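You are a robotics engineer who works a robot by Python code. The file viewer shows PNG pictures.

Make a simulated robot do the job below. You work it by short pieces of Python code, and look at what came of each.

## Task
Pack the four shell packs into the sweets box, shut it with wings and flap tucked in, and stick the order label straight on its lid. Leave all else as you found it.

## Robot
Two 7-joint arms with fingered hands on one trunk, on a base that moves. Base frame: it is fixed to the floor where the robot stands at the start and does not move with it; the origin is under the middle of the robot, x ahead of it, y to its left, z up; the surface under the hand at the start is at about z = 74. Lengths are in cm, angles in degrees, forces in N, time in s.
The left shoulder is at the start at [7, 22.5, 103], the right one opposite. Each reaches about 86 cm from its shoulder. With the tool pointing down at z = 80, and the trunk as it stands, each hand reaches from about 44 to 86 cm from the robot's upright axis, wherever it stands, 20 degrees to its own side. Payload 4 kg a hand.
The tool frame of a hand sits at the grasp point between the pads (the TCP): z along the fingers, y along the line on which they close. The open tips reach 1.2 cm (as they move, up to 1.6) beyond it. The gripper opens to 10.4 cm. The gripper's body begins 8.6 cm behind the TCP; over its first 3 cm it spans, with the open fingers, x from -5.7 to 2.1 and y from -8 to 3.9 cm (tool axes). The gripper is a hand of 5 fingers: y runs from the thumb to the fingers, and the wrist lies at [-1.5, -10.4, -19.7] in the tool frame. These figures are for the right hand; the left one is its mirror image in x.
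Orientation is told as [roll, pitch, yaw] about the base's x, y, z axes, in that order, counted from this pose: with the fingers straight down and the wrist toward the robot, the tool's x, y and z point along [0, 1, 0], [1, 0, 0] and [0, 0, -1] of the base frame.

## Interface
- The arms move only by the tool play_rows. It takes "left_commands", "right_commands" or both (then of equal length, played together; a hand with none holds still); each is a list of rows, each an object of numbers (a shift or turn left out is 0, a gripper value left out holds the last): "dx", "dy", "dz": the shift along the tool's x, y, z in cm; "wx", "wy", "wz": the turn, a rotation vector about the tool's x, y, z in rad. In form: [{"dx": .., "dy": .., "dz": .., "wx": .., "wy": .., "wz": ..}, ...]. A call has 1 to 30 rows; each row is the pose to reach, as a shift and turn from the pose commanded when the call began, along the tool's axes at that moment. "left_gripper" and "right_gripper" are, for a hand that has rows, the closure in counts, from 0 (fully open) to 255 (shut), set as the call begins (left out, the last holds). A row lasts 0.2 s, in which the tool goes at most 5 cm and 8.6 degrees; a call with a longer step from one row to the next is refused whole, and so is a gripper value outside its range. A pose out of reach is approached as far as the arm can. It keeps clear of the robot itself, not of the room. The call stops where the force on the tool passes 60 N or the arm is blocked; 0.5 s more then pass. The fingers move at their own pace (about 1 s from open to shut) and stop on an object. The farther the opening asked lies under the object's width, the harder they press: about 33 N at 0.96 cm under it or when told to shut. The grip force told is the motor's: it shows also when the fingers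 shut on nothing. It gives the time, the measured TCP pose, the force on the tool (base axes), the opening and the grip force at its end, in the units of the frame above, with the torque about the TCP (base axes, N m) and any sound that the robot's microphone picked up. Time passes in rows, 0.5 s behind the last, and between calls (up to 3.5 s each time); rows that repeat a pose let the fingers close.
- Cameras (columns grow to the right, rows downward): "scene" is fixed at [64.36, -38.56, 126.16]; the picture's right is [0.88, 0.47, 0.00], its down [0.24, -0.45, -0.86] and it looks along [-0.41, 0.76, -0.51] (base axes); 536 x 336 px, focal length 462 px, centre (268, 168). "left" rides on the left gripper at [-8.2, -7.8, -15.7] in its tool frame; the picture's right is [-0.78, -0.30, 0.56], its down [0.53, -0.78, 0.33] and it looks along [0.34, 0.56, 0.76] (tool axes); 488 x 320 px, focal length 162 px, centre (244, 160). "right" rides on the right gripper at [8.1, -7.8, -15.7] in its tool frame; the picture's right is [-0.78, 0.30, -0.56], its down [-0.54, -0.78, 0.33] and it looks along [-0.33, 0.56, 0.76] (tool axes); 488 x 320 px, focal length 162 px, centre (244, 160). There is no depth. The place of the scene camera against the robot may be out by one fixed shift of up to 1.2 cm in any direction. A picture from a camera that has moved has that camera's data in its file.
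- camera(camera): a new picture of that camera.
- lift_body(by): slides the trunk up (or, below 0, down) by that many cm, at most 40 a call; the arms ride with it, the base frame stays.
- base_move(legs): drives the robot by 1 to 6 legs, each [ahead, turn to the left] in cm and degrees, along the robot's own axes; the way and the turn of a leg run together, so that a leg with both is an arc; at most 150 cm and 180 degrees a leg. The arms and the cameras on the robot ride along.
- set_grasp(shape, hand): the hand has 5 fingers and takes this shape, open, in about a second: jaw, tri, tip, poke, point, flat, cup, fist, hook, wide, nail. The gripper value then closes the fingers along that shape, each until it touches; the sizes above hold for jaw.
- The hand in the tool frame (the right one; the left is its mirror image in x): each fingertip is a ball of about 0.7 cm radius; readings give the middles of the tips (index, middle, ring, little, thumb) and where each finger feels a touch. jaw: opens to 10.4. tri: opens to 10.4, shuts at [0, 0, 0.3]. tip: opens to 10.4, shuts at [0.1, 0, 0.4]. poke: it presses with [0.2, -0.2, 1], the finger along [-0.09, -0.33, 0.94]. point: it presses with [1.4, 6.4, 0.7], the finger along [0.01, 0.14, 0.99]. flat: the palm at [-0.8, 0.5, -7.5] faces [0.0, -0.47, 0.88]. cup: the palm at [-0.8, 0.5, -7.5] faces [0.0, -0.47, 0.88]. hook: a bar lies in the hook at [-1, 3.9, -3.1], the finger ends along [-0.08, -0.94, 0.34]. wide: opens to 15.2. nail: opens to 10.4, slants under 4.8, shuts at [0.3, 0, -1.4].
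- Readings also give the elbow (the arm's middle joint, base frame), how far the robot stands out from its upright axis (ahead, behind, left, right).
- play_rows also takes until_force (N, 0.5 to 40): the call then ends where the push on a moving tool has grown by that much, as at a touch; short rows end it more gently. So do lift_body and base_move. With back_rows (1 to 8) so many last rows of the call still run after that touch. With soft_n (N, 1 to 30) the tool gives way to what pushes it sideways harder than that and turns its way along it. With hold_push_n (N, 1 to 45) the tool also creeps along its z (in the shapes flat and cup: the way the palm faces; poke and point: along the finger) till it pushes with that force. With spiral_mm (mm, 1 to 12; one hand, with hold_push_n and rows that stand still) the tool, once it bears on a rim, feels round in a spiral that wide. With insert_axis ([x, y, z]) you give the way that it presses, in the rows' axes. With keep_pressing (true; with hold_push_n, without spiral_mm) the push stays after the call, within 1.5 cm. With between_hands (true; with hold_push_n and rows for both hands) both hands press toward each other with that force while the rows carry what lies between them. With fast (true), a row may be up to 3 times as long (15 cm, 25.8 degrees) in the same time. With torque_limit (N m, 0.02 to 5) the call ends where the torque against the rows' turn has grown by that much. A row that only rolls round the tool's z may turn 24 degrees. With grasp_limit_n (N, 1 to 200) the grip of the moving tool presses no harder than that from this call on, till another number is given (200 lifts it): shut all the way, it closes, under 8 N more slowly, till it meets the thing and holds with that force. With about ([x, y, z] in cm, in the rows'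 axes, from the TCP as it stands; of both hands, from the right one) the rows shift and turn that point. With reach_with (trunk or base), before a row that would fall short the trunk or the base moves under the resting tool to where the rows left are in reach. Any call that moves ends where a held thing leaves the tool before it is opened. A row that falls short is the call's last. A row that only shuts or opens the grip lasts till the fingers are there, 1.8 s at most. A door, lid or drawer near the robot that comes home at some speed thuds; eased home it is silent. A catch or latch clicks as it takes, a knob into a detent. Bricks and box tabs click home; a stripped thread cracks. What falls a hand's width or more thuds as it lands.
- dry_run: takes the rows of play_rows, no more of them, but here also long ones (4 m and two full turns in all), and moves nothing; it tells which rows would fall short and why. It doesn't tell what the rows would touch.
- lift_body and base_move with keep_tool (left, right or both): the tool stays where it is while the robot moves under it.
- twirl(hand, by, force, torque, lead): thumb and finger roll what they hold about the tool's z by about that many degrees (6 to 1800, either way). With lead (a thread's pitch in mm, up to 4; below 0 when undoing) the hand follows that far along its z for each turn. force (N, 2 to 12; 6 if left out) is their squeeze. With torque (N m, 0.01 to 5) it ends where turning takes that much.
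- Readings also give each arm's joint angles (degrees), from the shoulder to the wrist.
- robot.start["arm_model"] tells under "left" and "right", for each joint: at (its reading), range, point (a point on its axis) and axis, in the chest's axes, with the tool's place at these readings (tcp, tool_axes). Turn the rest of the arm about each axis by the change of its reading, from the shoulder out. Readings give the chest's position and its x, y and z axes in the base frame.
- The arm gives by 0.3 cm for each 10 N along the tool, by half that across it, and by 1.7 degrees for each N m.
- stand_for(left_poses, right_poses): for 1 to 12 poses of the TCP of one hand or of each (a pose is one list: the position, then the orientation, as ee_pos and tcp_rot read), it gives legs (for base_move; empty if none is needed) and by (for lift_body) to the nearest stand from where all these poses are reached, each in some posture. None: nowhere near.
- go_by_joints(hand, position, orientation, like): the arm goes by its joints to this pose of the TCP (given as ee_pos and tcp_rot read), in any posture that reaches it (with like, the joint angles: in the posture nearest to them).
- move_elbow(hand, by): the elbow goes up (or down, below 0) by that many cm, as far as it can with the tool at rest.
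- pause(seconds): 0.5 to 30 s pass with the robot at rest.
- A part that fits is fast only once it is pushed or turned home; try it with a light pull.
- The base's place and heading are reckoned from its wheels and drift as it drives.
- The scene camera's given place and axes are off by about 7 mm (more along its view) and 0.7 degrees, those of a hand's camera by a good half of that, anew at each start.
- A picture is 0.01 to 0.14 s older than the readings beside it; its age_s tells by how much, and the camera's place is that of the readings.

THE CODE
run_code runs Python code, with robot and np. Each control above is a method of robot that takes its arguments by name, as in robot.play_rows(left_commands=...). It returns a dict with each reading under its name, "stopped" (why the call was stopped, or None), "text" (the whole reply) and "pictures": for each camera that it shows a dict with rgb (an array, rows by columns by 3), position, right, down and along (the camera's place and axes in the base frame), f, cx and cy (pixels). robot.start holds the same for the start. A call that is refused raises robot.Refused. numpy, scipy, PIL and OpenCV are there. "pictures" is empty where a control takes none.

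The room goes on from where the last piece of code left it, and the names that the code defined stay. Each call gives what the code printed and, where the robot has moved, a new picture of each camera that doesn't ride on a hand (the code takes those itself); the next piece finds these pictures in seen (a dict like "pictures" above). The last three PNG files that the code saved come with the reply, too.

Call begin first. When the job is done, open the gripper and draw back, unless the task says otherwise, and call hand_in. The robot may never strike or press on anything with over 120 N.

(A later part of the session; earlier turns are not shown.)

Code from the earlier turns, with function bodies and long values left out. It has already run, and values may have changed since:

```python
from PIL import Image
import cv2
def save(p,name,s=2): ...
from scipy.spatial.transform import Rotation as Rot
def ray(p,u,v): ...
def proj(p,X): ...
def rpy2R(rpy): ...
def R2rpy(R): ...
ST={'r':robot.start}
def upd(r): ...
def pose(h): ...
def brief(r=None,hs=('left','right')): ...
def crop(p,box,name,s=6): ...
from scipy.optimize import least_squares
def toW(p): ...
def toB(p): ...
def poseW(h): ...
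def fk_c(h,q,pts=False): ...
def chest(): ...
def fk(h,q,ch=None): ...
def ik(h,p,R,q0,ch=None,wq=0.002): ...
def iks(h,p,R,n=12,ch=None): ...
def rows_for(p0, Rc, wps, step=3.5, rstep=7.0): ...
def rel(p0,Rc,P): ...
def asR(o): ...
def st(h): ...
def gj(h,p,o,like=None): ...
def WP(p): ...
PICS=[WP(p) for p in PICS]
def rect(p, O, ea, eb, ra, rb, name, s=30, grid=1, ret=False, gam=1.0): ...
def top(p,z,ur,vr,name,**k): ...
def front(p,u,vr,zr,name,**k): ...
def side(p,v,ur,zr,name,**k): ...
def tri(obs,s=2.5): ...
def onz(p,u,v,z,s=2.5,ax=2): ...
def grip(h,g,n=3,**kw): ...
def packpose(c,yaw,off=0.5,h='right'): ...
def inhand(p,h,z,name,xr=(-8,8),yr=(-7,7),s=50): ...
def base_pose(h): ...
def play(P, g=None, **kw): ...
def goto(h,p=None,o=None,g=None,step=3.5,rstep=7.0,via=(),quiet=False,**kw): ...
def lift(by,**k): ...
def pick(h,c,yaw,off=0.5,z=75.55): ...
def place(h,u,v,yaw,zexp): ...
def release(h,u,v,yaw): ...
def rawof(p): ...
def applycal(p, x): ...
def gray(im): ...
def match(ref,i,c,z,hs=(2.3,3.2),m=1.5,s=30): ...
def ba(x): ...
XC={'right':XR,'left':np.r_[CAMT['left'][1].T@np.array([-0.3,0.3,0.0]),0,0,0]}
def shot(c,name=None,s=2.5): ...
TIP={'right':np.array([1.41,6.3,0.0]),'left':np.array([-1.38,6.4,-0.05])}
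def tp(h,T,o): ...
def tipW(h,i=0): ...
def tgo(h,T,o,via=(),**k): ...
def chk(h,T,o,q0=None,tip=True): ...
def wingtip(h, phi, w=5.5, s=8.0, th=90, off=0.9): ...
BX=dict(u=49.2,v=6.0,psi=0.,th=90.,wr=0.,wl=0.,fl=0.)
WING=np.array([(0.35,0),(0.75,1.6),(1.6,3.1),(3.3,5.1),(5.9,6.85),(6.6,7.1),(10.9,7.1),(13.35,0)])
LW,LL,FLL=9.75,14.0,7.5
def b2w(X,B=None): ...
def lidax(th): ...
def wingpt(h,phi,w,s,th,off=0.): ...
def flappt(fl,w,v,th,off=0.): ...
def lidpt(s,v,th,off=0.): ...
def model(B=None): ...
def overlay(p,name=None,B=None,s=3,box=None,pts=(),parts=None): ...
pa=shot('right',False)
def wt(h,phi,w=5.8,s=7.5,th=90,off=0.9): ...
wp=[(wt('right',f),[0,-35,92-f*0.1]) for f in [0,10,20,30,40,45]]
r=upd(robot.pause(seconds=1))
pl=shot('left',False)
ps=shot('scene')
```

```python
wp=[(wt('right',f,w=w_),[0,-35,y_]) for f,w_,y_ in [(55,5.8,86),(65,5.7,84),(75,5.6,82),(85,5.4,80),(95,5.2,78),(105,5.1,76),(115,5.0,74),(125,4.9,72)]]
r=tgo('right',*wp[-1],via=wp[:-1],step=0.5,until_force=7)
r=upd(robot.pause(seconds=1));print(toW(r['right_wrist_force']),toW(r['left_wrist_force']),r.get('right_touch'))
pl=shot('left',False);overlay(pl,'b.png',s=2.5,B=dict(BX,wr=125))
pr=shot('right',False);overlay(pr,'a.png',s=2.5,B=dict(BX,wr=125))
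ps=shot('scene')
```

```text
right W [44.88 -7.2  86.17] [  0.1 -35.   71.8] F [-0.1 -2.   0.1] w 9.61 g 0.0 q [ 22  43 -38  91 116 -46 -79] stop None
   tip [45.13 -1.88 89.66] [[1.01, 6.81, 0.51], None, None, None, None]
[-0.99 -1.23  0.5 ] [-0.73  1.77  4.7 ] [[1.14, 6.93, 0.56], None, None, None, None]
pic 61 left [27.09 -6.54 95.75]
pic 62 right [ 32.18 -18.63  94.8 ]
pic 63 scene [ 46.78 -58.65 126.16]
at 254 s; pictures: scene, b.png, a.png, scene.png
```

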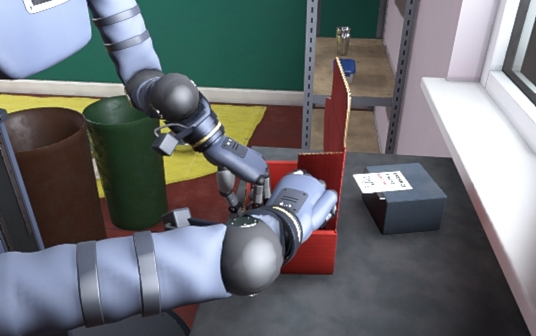

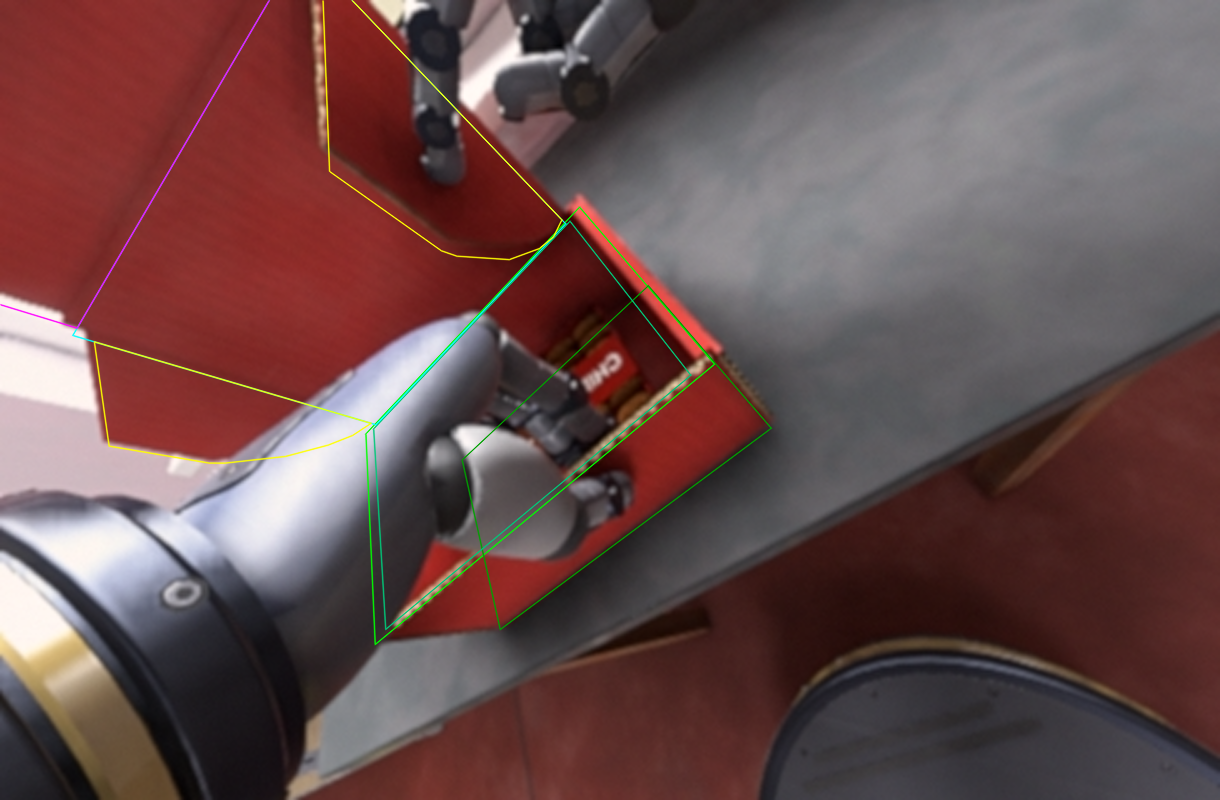

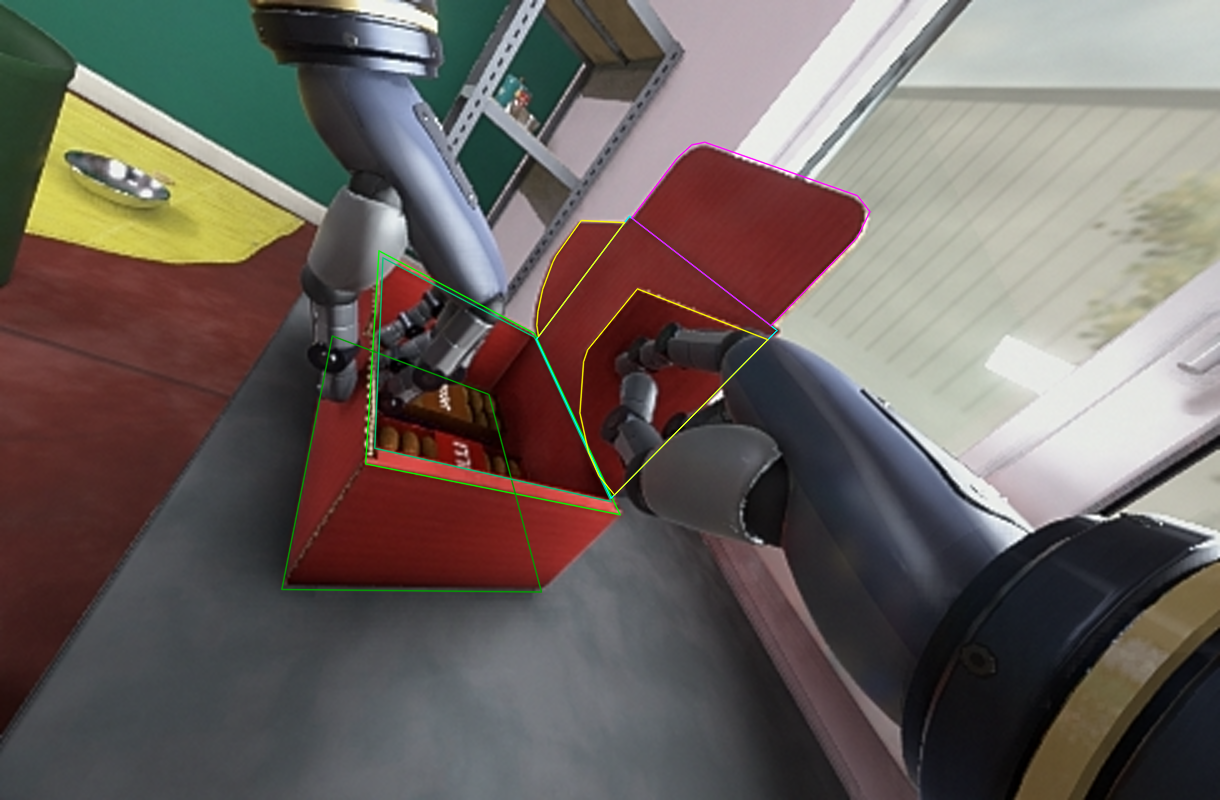

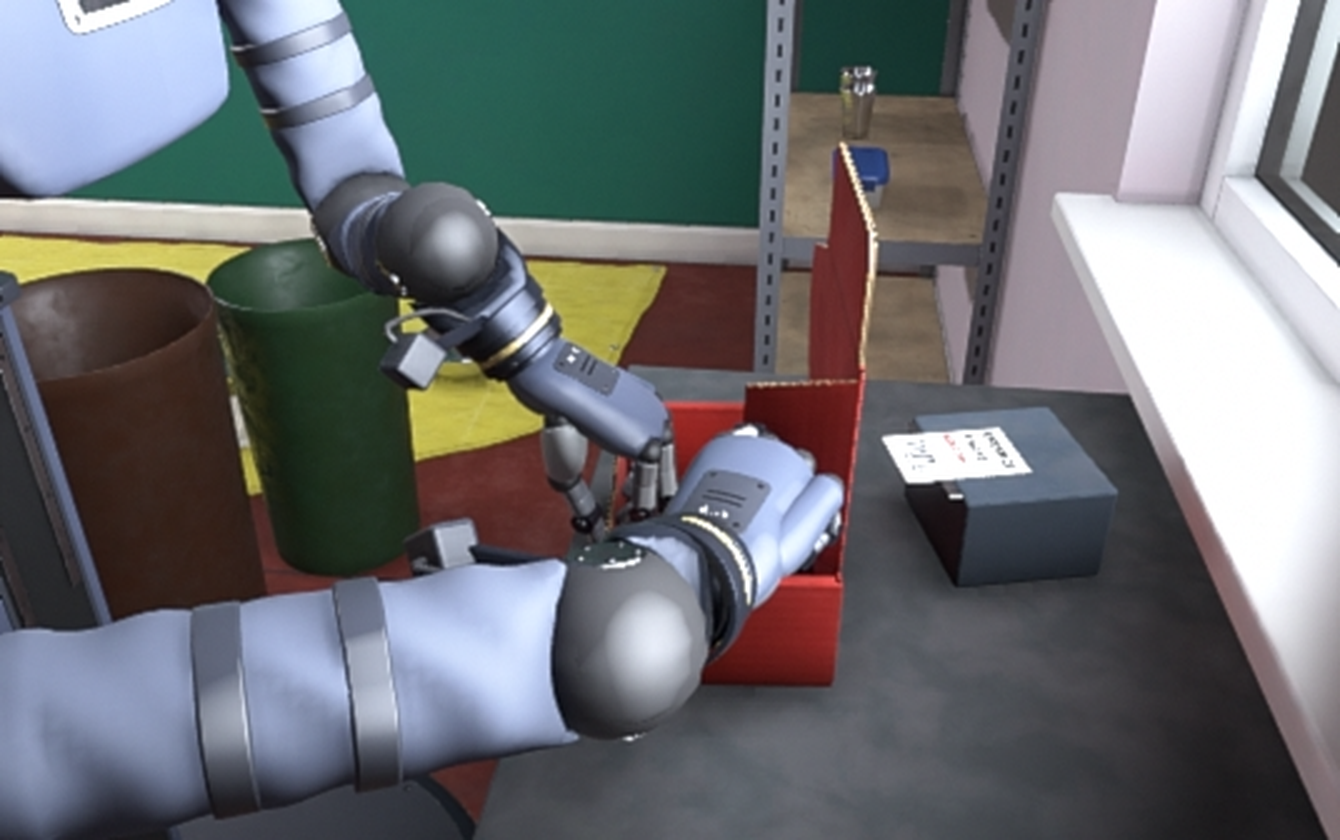

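```python
wp=[(wt('right',f,w=w_),[0,-35,y_]) for f,w_,y_ in [(115,5.0,74),(100,5.2,76),(85,5.4,78),(70,5.6,80),(55,5.8,82),(40,6,84)]]
r=tgo('right',*wp[-1],via=wp[:-1],step=0.8,until_force=7)
r=upd(robot.pause(seconds=2));print(toW(r['right_wrist_force']),r.get('right_touch'))
pl=shot('left',False);overlay(pl,'b.png',s=2.5,B=dict(BX,wr=80))
pr=shot('right',False);overlay(pr,'a.png',s=2.5,B=dict(BX,wr=80))
ps=shot('scene')
```

```text
right W [ 47.91 -14.17  86.28] [  0.3 -34.9  83.4] F [0.5 0.1 0. ] w 0.0 g 0.0 q [ 34  40 -37  67 123 -73 -92] stop None
   tip [47.26 -8.86 89.83] None
[-0.32  0.01  0.4 ] None
pic 64 left [27.09 -6.48 95.85]
pic 65 right [ 37.96 -27.83  94.83]
pic 66 scene [ 46.78 -58.65 126.16]
at 259 s; pictures: scene, b.png, a.png, scene.png
```

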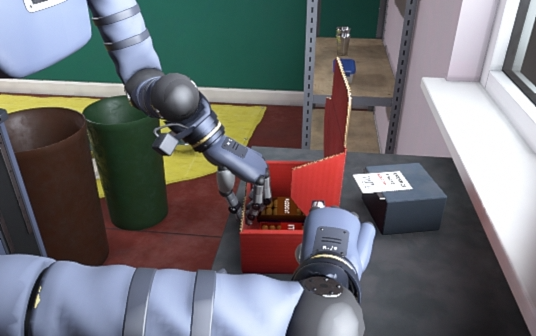

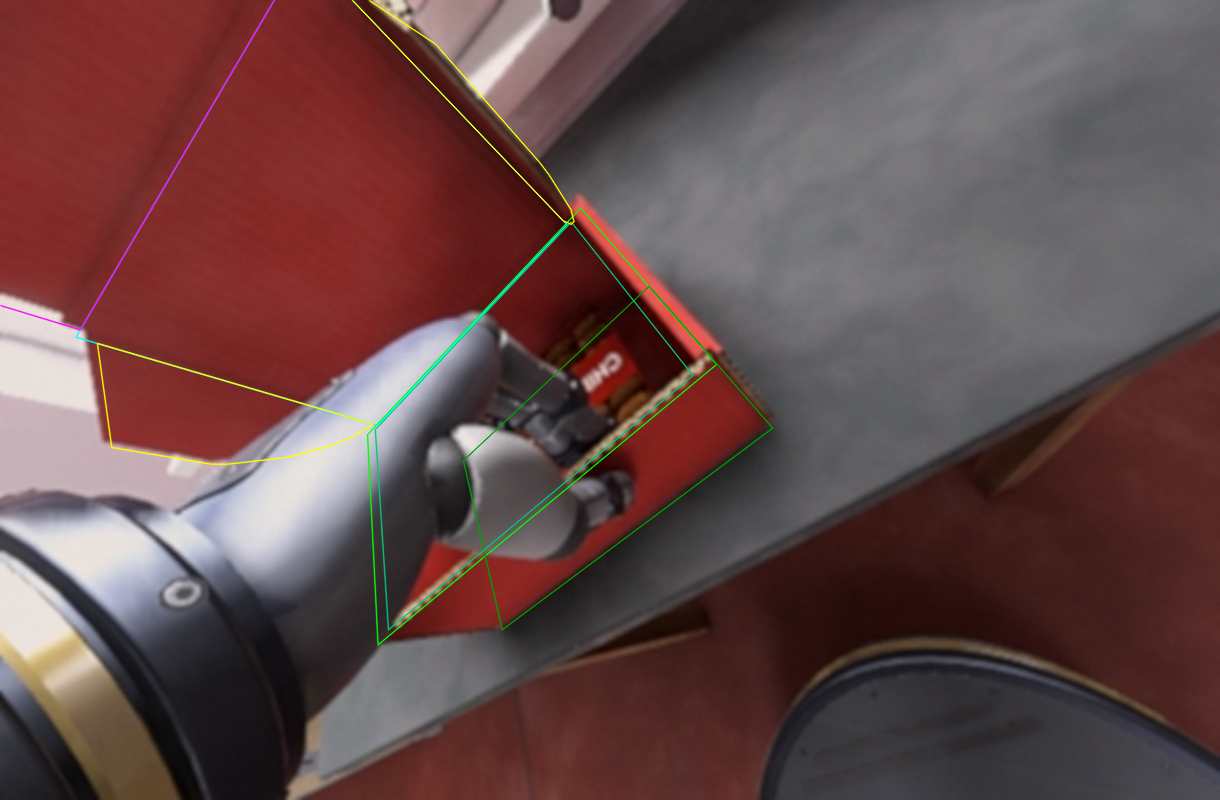

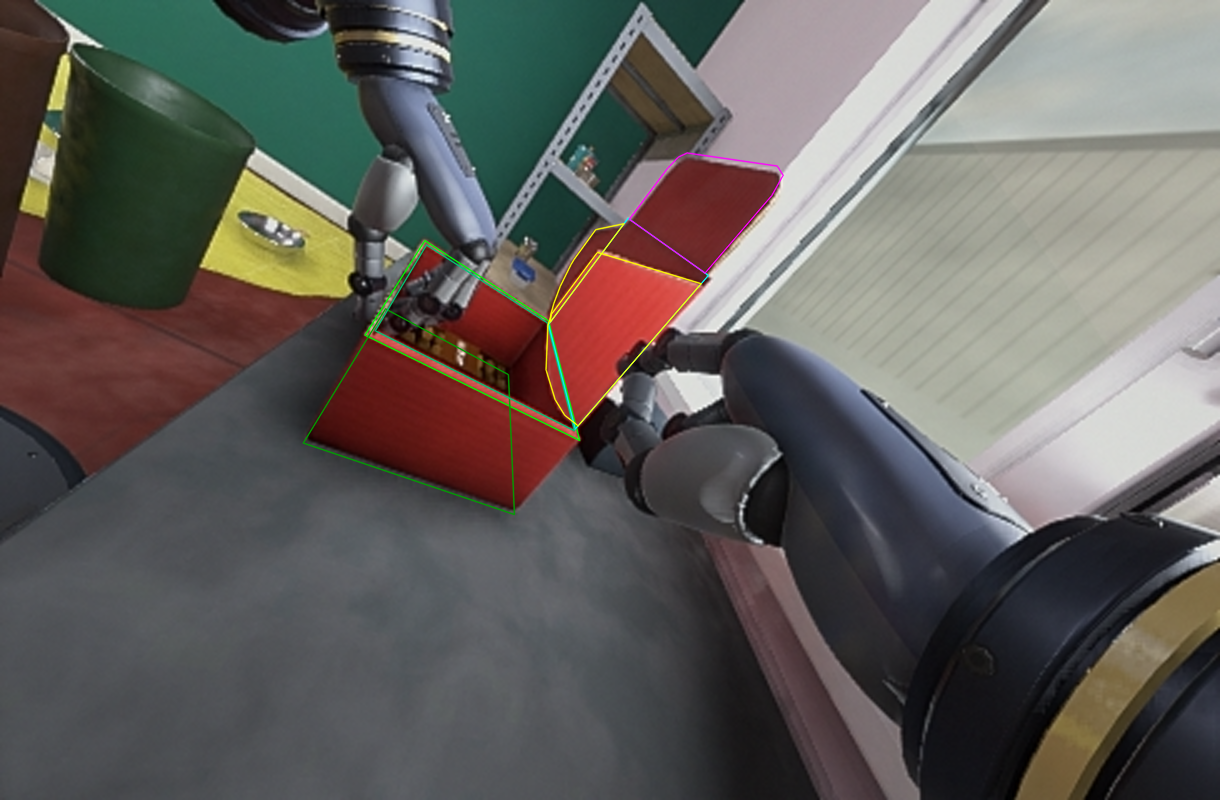

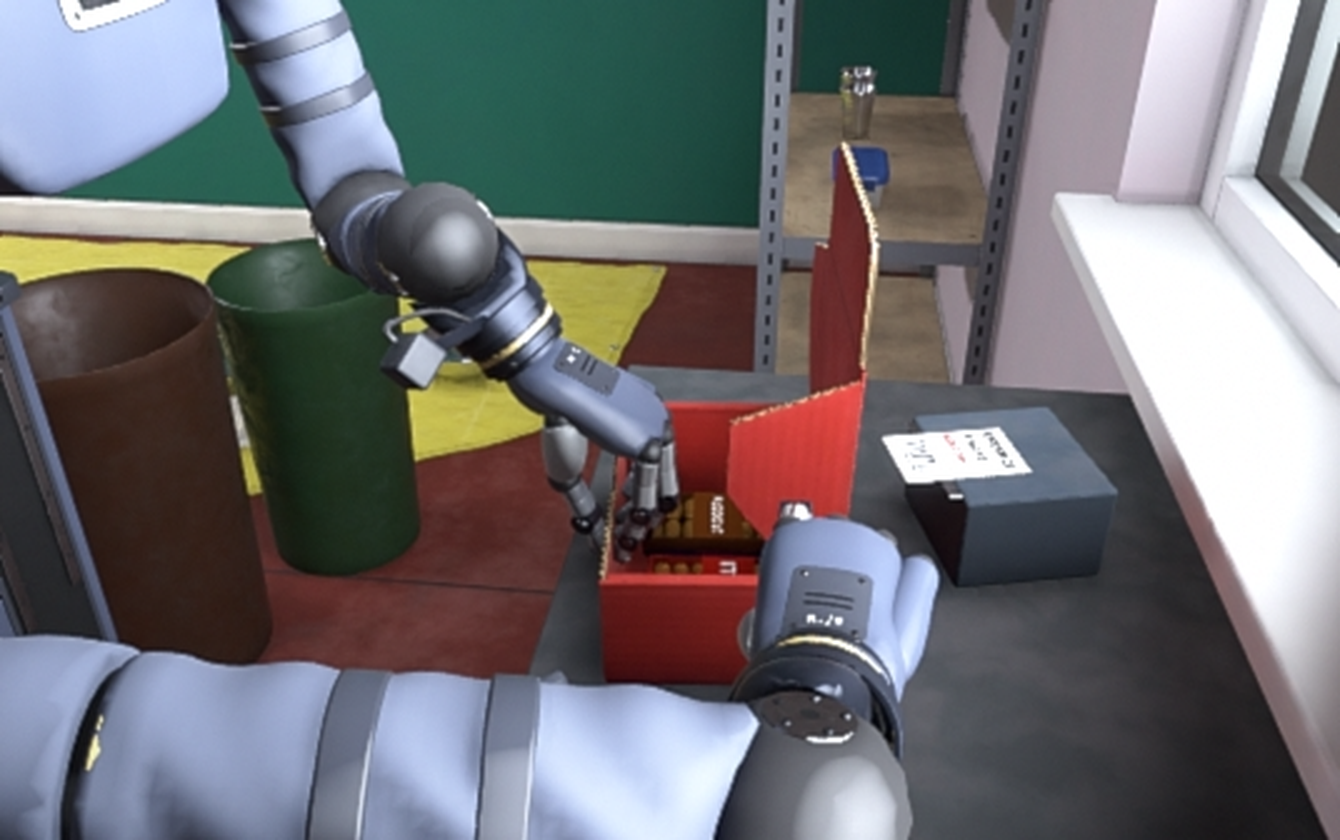

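```python
seq=[(55,5.8,82),(70,5.6,80),(85,5.4,78),(100,5.2,76),(115,5.0,74),(125,4.9,72),(131,4.9,71),(137,4.9,70)]
wp=[(wt('right',f,w=w_),[0,-35,y_]) for f,w_,y_ in seq]
r=tgo('right',*wp[-1],via=wp[:-1],step=0.6,until_force=7)
r=upd(robot.pause(seconds=1.5));print(toW(r['right_wrist_force']),r.get('right_touch'))
pr=shot('right',False);overlay(pr,'a.png',s=2.5,B=dict(BX,wr=137))
wp=wp[::-1][1:]
r=tgo('right',*wp[-1],via=wp[:-1],step=0.8,until_force=7)
r=upd(robot.pause(seconds=2))
pl=shot('left',False);overlay(pl,'b.png',s=2.5,B=dict(BX,wr=90))
ps=shot('scene')
```

```text
right W [45.05 -6.1  86.31] [  0.3 -35.2  69.8] F [-0.1 -2.3 -0.1] w 9.58 g 0.0 q [ 22  43 -39  92 115 -43 -76] stop None
   tip [45.58 -0.83 90.07] [[1.0, 6.96, 0.51], None, None, None, None]
[ 0.05 -1.3   0.2 ] [[1.06, 6.97, 0.53], None, None, None, None]
pic 67 right [ 32.06 -17.21  94.89]
right W [ 46.58 -13.03  86.33] [  0.2 -35.   81.5] F [-0.4 -0.3  0.4] w 9.58 g 0.0 q [ 29  42 -35  74 123 -68 -90] stop None
   tip [46.05 -7.75 89.96] None
pic 68 left [27.12 -6.49 95.83]
pic 69 scene [ 46.78 -58.65 126.16]
at 271 s; pictures: scene, a.png, b.png, scene.png
```

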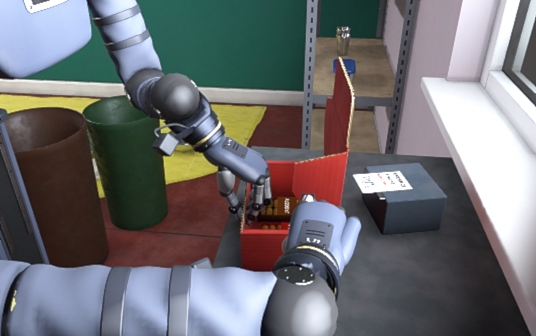

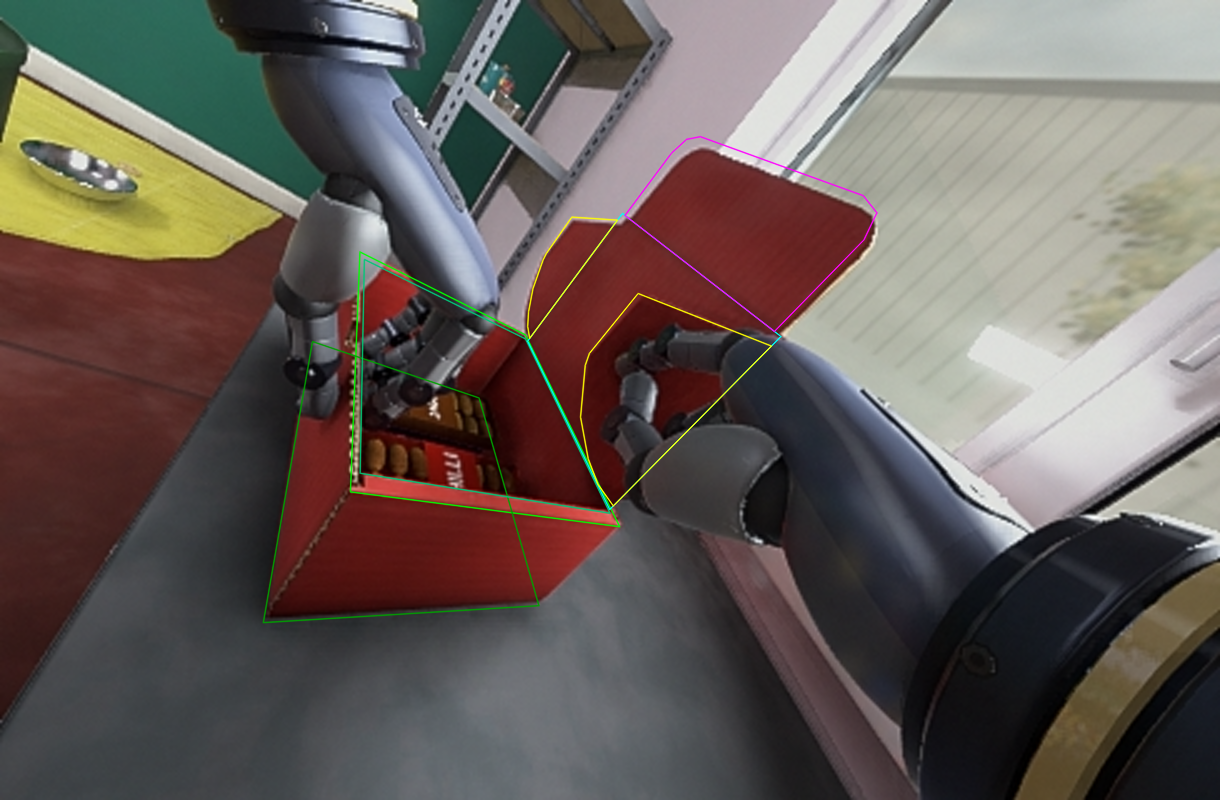

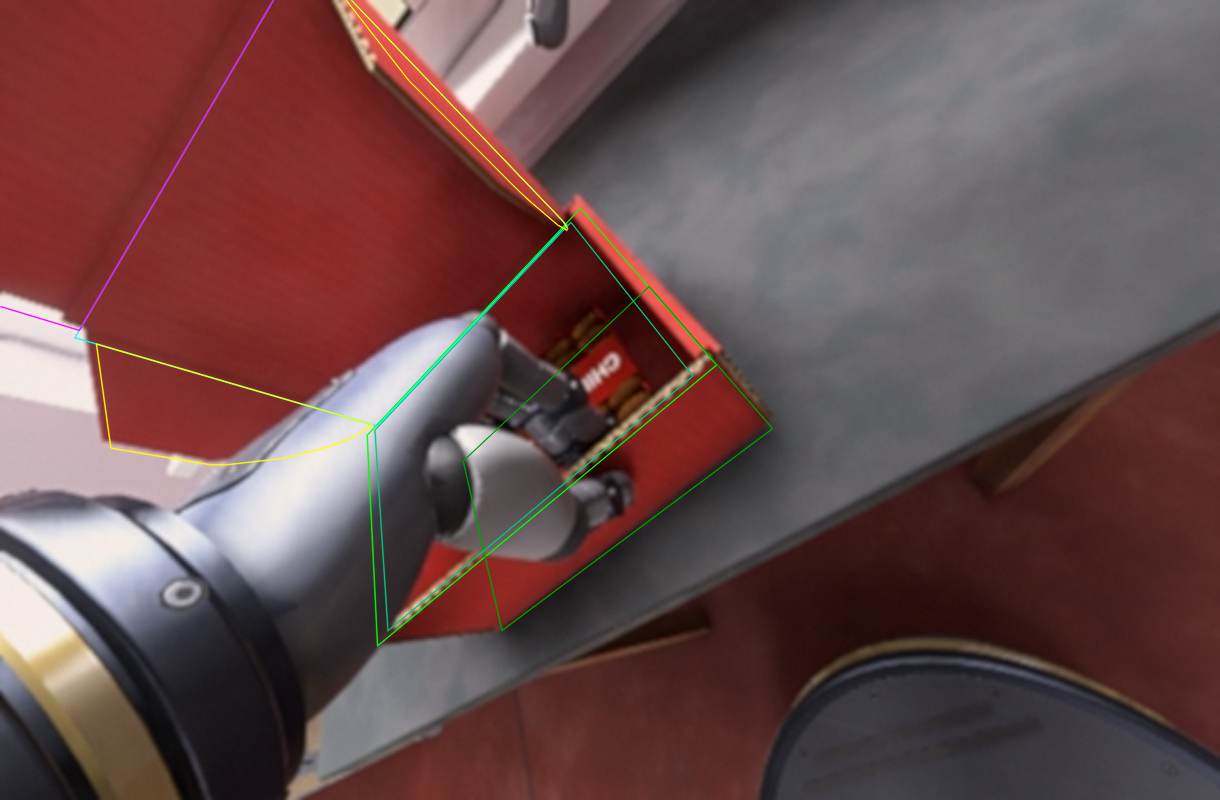

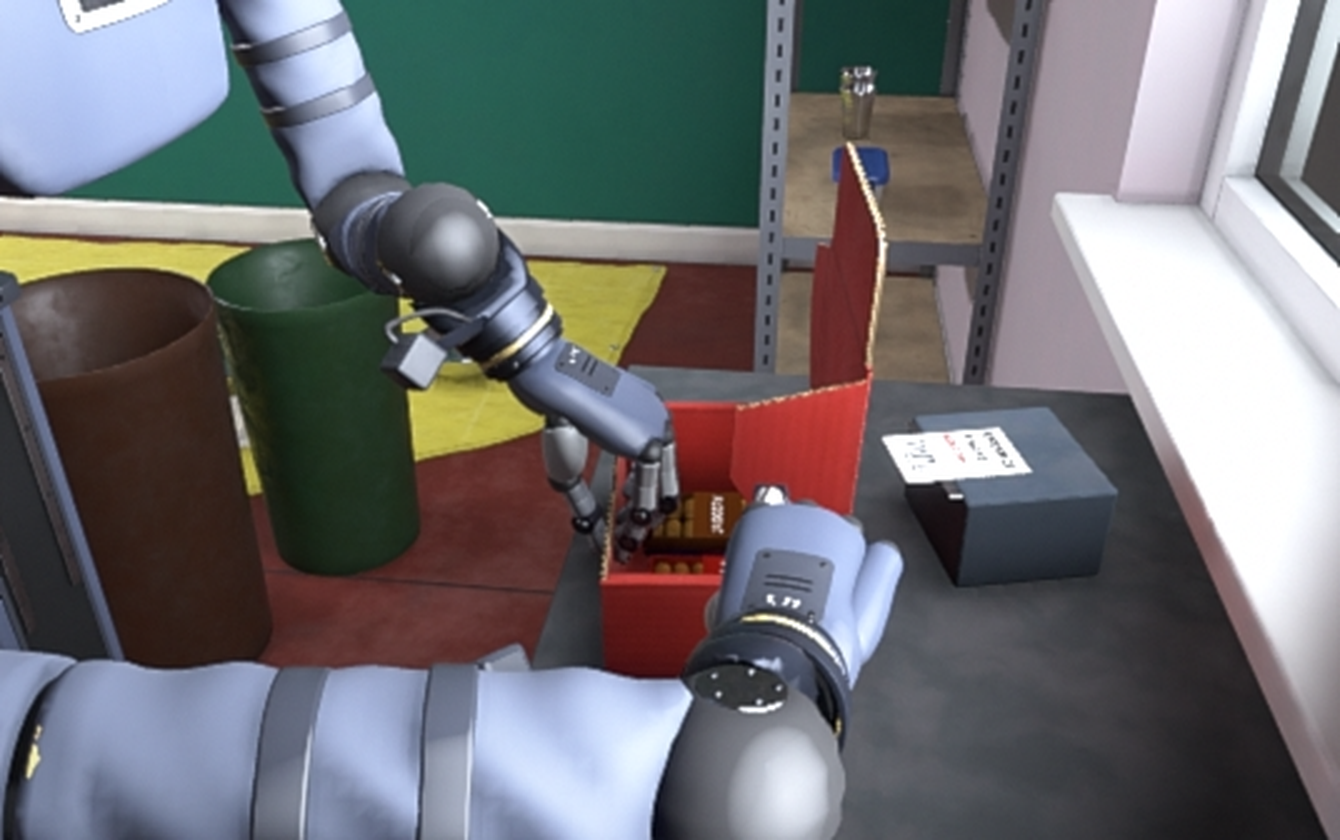

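```python
def PC(i): 
    p=PICS[i]; c=p.get('cam','right' if i in (13,14,15,16,17,18,19,20,21) else None)
    return applycal(p,XC[c]) if c in XC else p
K={'tab':([(17,556,224),(18,591,131),(44,620,92),(52,201,17),(46,3,30)],(630,366)),
'lnl':([(37,681,146),(39,718,112),(21,676,111)],(881,435)),
'lnr':([(37,678,198),(39,717,173),(21,672,148)],(908,483)),
'lfr':([(37,771,267),(39,820,260),(36,412,204)],(1031,472)),
'lfl':([(37,765,218),(39,811,200),(36,388,145)],(1000,427)),
'dfr':([(37,810,328),(39,865,332),(36,462,229),(21,780,255)],(1116,490)),
'dbn':([(37,645,311),(39,671,313),(36,346,263),(21,649,243)],(958,584))}
KP={};SO=[]
for k,(o,sp) in K.items():
    X,e=tri([(PC(i),u,v) for i,u,v in o]);KP[k]=X;print(k,X,e);SO.append((X,np.array(sp)/2.5))
for X,sp in [((-14.45,-11,0),(603,583)),((-14.45,-11,-8.45),(606,681)),((0.15,-11,-8.45),(833,684)),((0.15,-11,0),(842,581))]:
    SO.append((b2w(X),np.array(sp)/2.5))
def f(x): return np.r_[np.concatenate([proj(applycal(PICS[69],x),X)-uv for X,uv in SO])/1.0,x[:3]/0.8,x[3:]/np.radians(.7)]
s=least_squares(f,np.zeros(6),loss='soft_l1');print(s.x[:3],np.degrees(s.x[3:]),s.fun[:-6].round(1));XC['scene']=s.x.copy()
LO=[(b2w((-14.45,-11,0)),(722,351)),(b2w((-14.45,-11,-8.45)),(774,414)),(b2w((0.15,-11,0)),(579,193)),(b2w((-14.45,11,-8.45)),(497,628)),(b2w((-14.45,11,0)),(375,641)),(b2w(lidpt(14,9.75,91.5)),(62,318)),(b2w(wingpt('left',0,7.1,10.9,91.5)),(103,440))]
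def f(x): return np.r_[np.concatenate([proj(applycal(PICS[68],x),X)-np.array(uv)/2.5 for X,uv in LO])/1.0,x[:3]/0.35,x[3:]/np.radians(.35)]
s=least_squares(f,np.zeros(6),loss='soft_l1');print(s.x[:3],np.degrees(s.x[3:]),s.fun[:-6].round(1),XC['left']);XC['left']=s.x.copy()
B=dict(BX,th=91.5,wr=98)
overlay(PC(69),'a.png',B=B,s=4,box='auto');overlay(PC(68),'b.png',B=B,s=2.5)
```

```text
tab [30.96 37.38 74.1 ] [0.01, 0.12, 0.02, 0.24, 0.11]
lnl [53.39 13.89 81.7 ] [0.16, 0.13, 0.28]
lnr [54.92  9.3  81.24] [0.06, 0.09, 0.13]
lfr [63.4  10.59 81.86] [0.1, 0.1, 0.11]
lfl [62.21 16.67 81.59] [0.08, 0.09, 0.06]
dfr [69.07  9.33 81.38] [0.12, 0.03, 0.14, 0.18]
dbn [58.74  6.65 74.4 ] [0.04, 0.16, 0.11, 0.06]
[-0.44  0.59 -1.25] [-0.11  0.54  0.56] [ 0.8 -0.3  1.2  1.4 -0.1 -1.6 -0.5 -1.1  0.5  0.1 -0.2 -0.  -1.3 -0.4 -0.7 -1.6 -0.1  0.7  0.2  1.5  0.4  1. ]
[0.03 0.09 0.51] [-0.13  0.2   0.15] [-0.6 -0.7  0.8  1.7  0.2  0.7  1.5 -0.8 -0.7 -0.   0.4  1.  -0.8 -1.4] [ 0.14 -0.39  0.07  0.    0.    0.  ]
at 271 s; pictures: a.png, b.png
```

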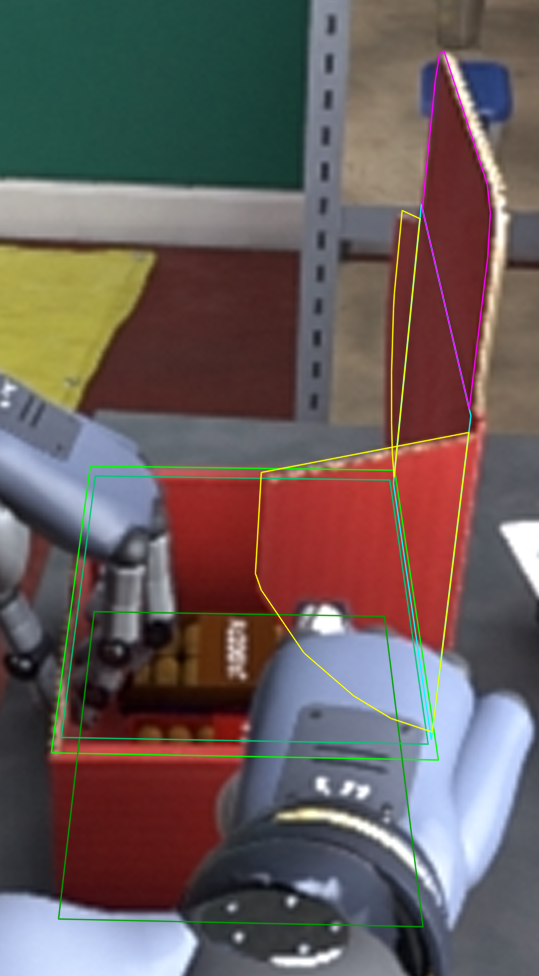

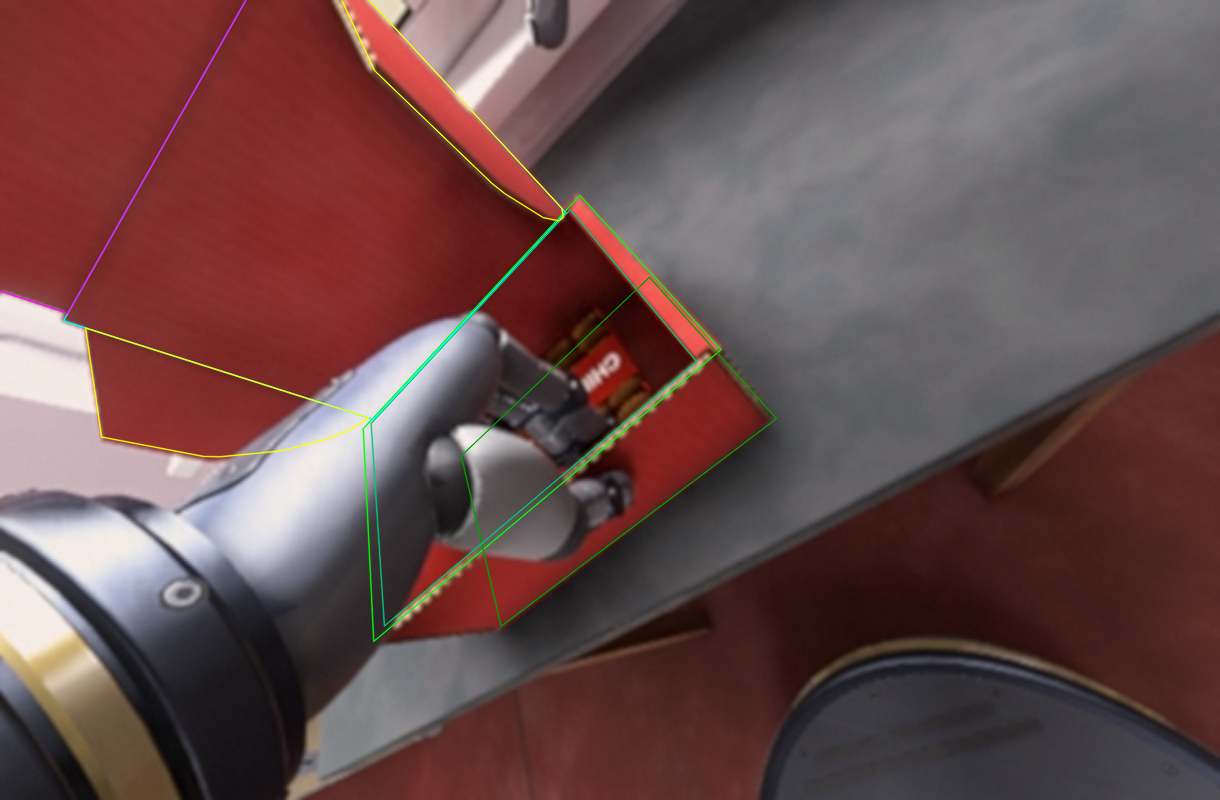

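```python
BX.update(th=91.5,wr=97)
tgo('right',[45,-18,93],[0,-30,75],step=2)
goto('left',[35.0,1.5,80.25],[0,0,-3],step=0.1,quiet=True)
grip('left',165,n=5)
goto('left',[35,1.5,87],[0,0,-3],step=1.0,until_force=4)
goto('left',[40,30,93],[0,-10,-50],via=[([34,12,90],[0,0,-15]),([35,25,92],[0,0,-35])])
r=upd(robot.set_grasp(shape='point',hand='left'));print(r['left_fingertips'])
goto('right',[40,-20,93],[0,-10,50])
r=upd(robot.set_grasp(shape='jaw',hand='right'))
G=b2w((-14.3,4.5,0));print(G)
goto('right',[G[0],G[1],87.5],[0,0,4.9],via=[([35,-12,92],[0,0,20])],g=160)
p=shot('right',False);overlay(p,'a.png',s=2.5);top(p,82.4,(28,52),(-8,22),'b.png',s=35)
```

```text
right W [ 44.88 -23.69  89.74] [  0.3 -30.   74.8] F [-0.2  0.5 -0.5] w 9.58 g 0.0 q [ 25  56 -30  79 128 -68 -87] stop None
   tip [ 45.05 -18.1   92.91] None
left W [35.09  1.63 86.88] [-0.1 -0.1 -3.1] F [ 0.2  0.3 -0.5] w 3.61 g 0.0 q [  16    3  -55  117  -15 -101   48] stop None
left W [40.25 30.02 93.03] [ -0.2 -10.1 -49.8] F [ 0.6 -0.4  0.1] w 3.61 g 0.0 q [  2  57  -7 120  76 -58 -22] stop None
[[-1.38, 6.6, -0.2], [1.07, -0.76, -5.17], [2.59, -0.98, -5.97], [3.72, -1.01, -6.22], [-1.78, 3.18, -2.54]]
right W [ 40.02 -20.01  92.96] [  0.2 -10.   49.5] F [-0.1  0.1  0.5] w 9.58 g 0.0 q [ 26  75 -41 119  86 -39 -20] stop None
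[34.47  9.76 82.4 ]
right W [34.51  9.8  87.44] [-0.1  0.2  4.8] F [ 0.  -1.1 -0.7] w 3.81 g 0.0 q [  30    9  -68  117   -2 -104   63] stop None
pic 70 right [ 26.34  17.5  103.05]
at 289 s; pictures: scene, a.png, b.png
```

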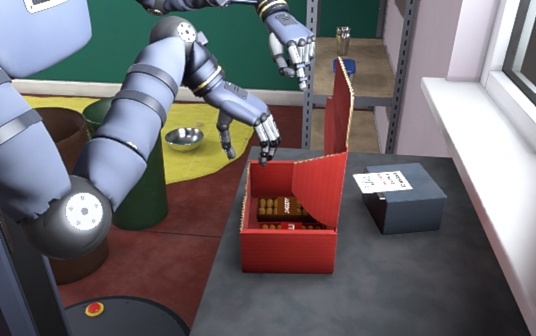

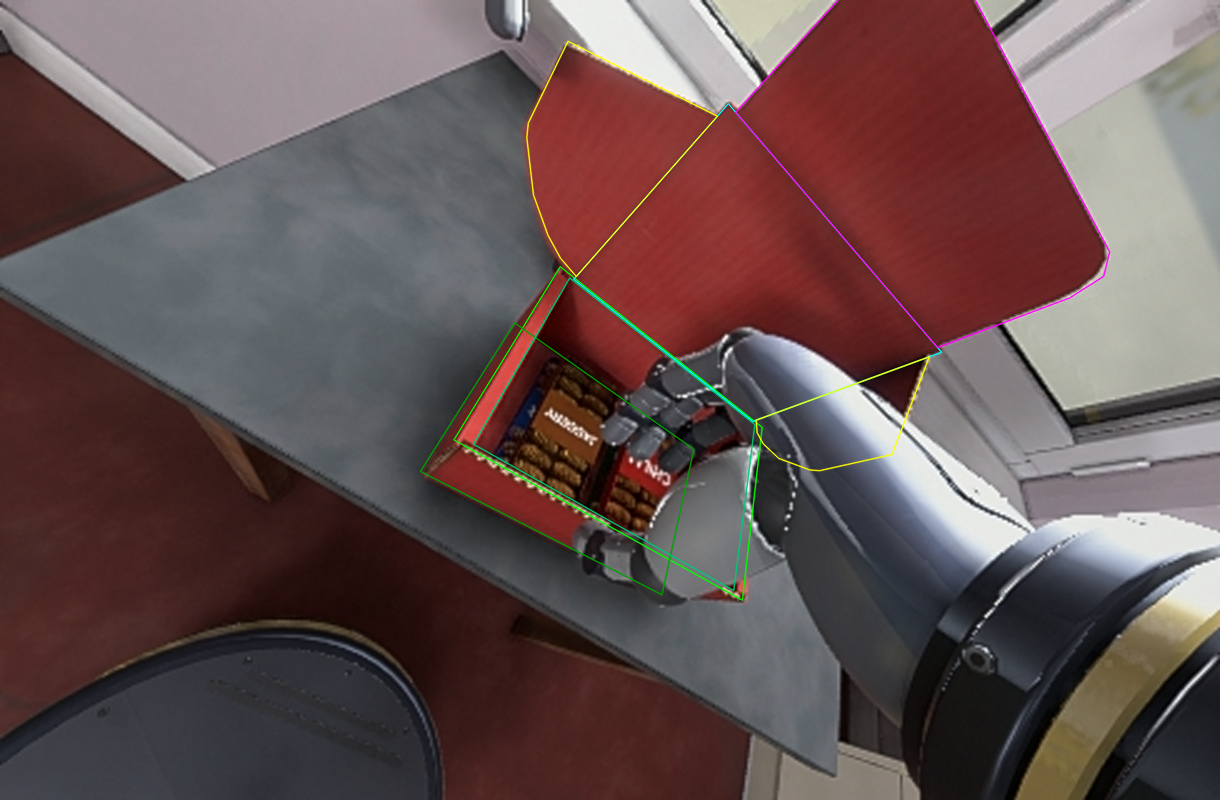

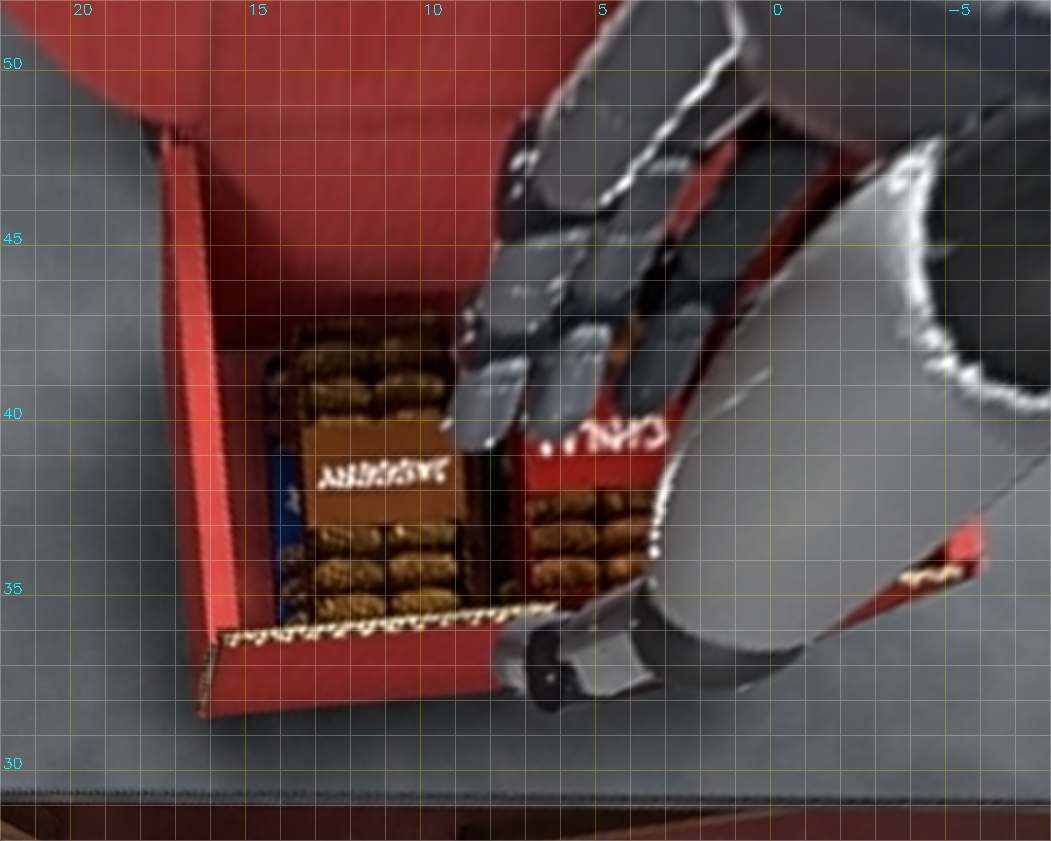

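```python
r=goto('right',[34.45,9.8,80.3],[0,0,3],step=0.7,until_force=3)
if not r['stopped']:
    grip('right',225,n=4)
    r=grip('right',255,n=8,grasp_limit_n=15);st('right');print(r.get('right_touch'))
    r=goto('right',[34.7,10.3,80.3],[0,0,3],step=0.2)
    r=goto('right',[34.7,10.3,79.95],[0,0,3],step=0.1)
    r=upd(robot.pause(seconds=1));print(toW(r['right_wrist_force']))
    p=shot('right',False);top(p,82.4,(28,52),(-8,22),'b.png',s=35)
```

```text
right W [34.4   9.82 80.36] [-0.3  0.3  3. ] F [-0.8 -0.  -0.4] w 3.81 g 0.1 q [ 26  11 -72 108  -6 -93  68] stop None
right W [34.38  9.85 80.37] [-0.3  0.3  3. ] F [ 0.9  0.6 -0.4] w 0.15 g 15.0 q [ 26  11 -72 108  -6 -93  68] stop None
[[0.56, -0.02, 0.24], [-1.07, 0.01, 0.32], [-2.8, 0.01, -0.01], [-4.2, -0.03, -0.98], [0.02, -0.32, 0.11]]
right W [34.61 10.31 80.15] [-0.3  0.2  2.9] F [-0.3  0.3  0. ] w 0.18 g 14.8 q [ 26  10 -72 108  -6 -93  68] stop None
right W [34.69 10.38 80.19] [-0.2  0.1  3.1] F [-1.2  1.4  6.2] w 0.2 g 15.0 q [ 26  10 -72 107  -6 -92  68] stop None
[-0.82  0.09  6.1 ]
pic 71 right [26.92 18.34 95.62]
at 299 s; pictures: scene, b.png
```

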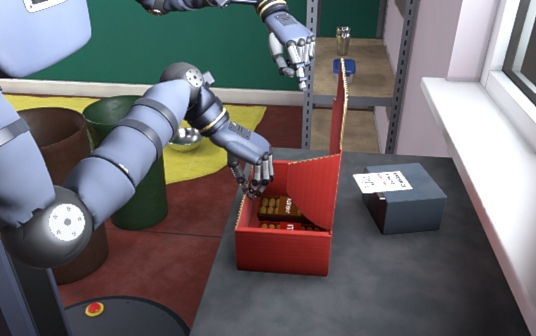

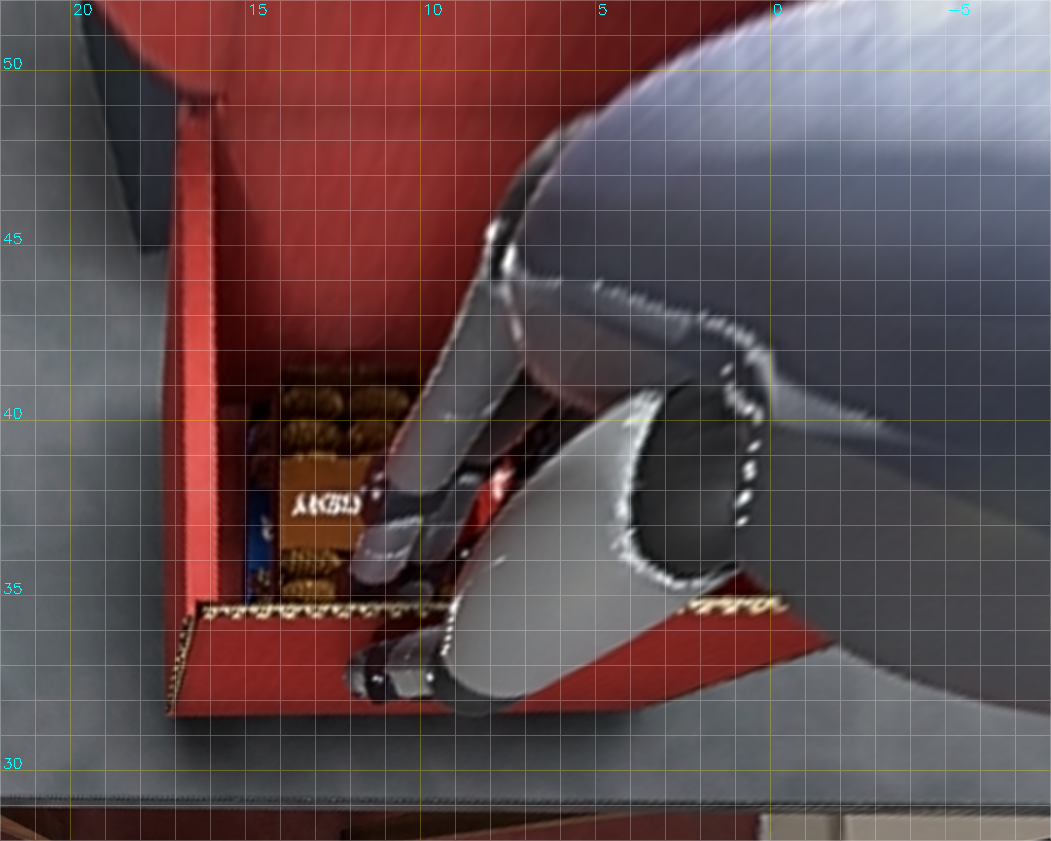

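```python
BX.update(u=49.0,v=5.9,psi=0.7)
tgo('left',wt('left',0,off=2.0,th=91.5),[0,-35,-88],via=[([46,30,94],[0,-20,-70]),([51.5,27,91],[0,-35,-88])],step=2)
TIP['left']=np.array([-1.4,6.35,0.0]);print(ST['r']['left_fingertips'][0])
p=shot('right',False);overlay(p,'a.png',s=2.5)
seq=[(0,5.8,88),(10,5.8,87),(20,5.8,86),(30,5.8,85),(42,5.8,84),(55,5.8,82),(65,5.7,80),(75,5.6,78),(85,5.4,76),(95,5.2,74),(105,5.1,72),(115,5.0,70),(124,4.9,68),(131,4.9,67)]
wp=[(wt('left',f,w=w_,th=91),[0,-35,-y_]) for f,w_,y_ in seq]
r=tgo('left',*wp[4],via=wp[:4],step=0.5,until_force=6)
p=shot('right',False);overlay(p,'b.png',s=2.5,B=dict(BX,wl=35,th=84))
```

```text
left W [52.25 26.72 86.11] [  0.2 -35.  -87.9] F [0.7 0.6 0.3] w 9.6 g 0.0 q [ 39  28 -19  47 105 -91 -97] stop None
   tip [51.04 21.58 89.81] None
[-1.4, 6.3, -0.11]
pic 72 right [26.93 18.34 95.63]
left W [46.73 25.8  86.25] [ -0.3 -35.  -83.7] F [ 1.1  2.5 -0.4] w 9.6 g 0.1 q [ 23  34 -15  72 109 -82 -87] stop None
   tip [46.02 20.6  89.8 ] [[-1.82, 6.75, 0.62], None, None, None, None]
pic 73 right [26.88 18.34 95.62]
at 306 s; pictures: scene, a.png, b.png
```

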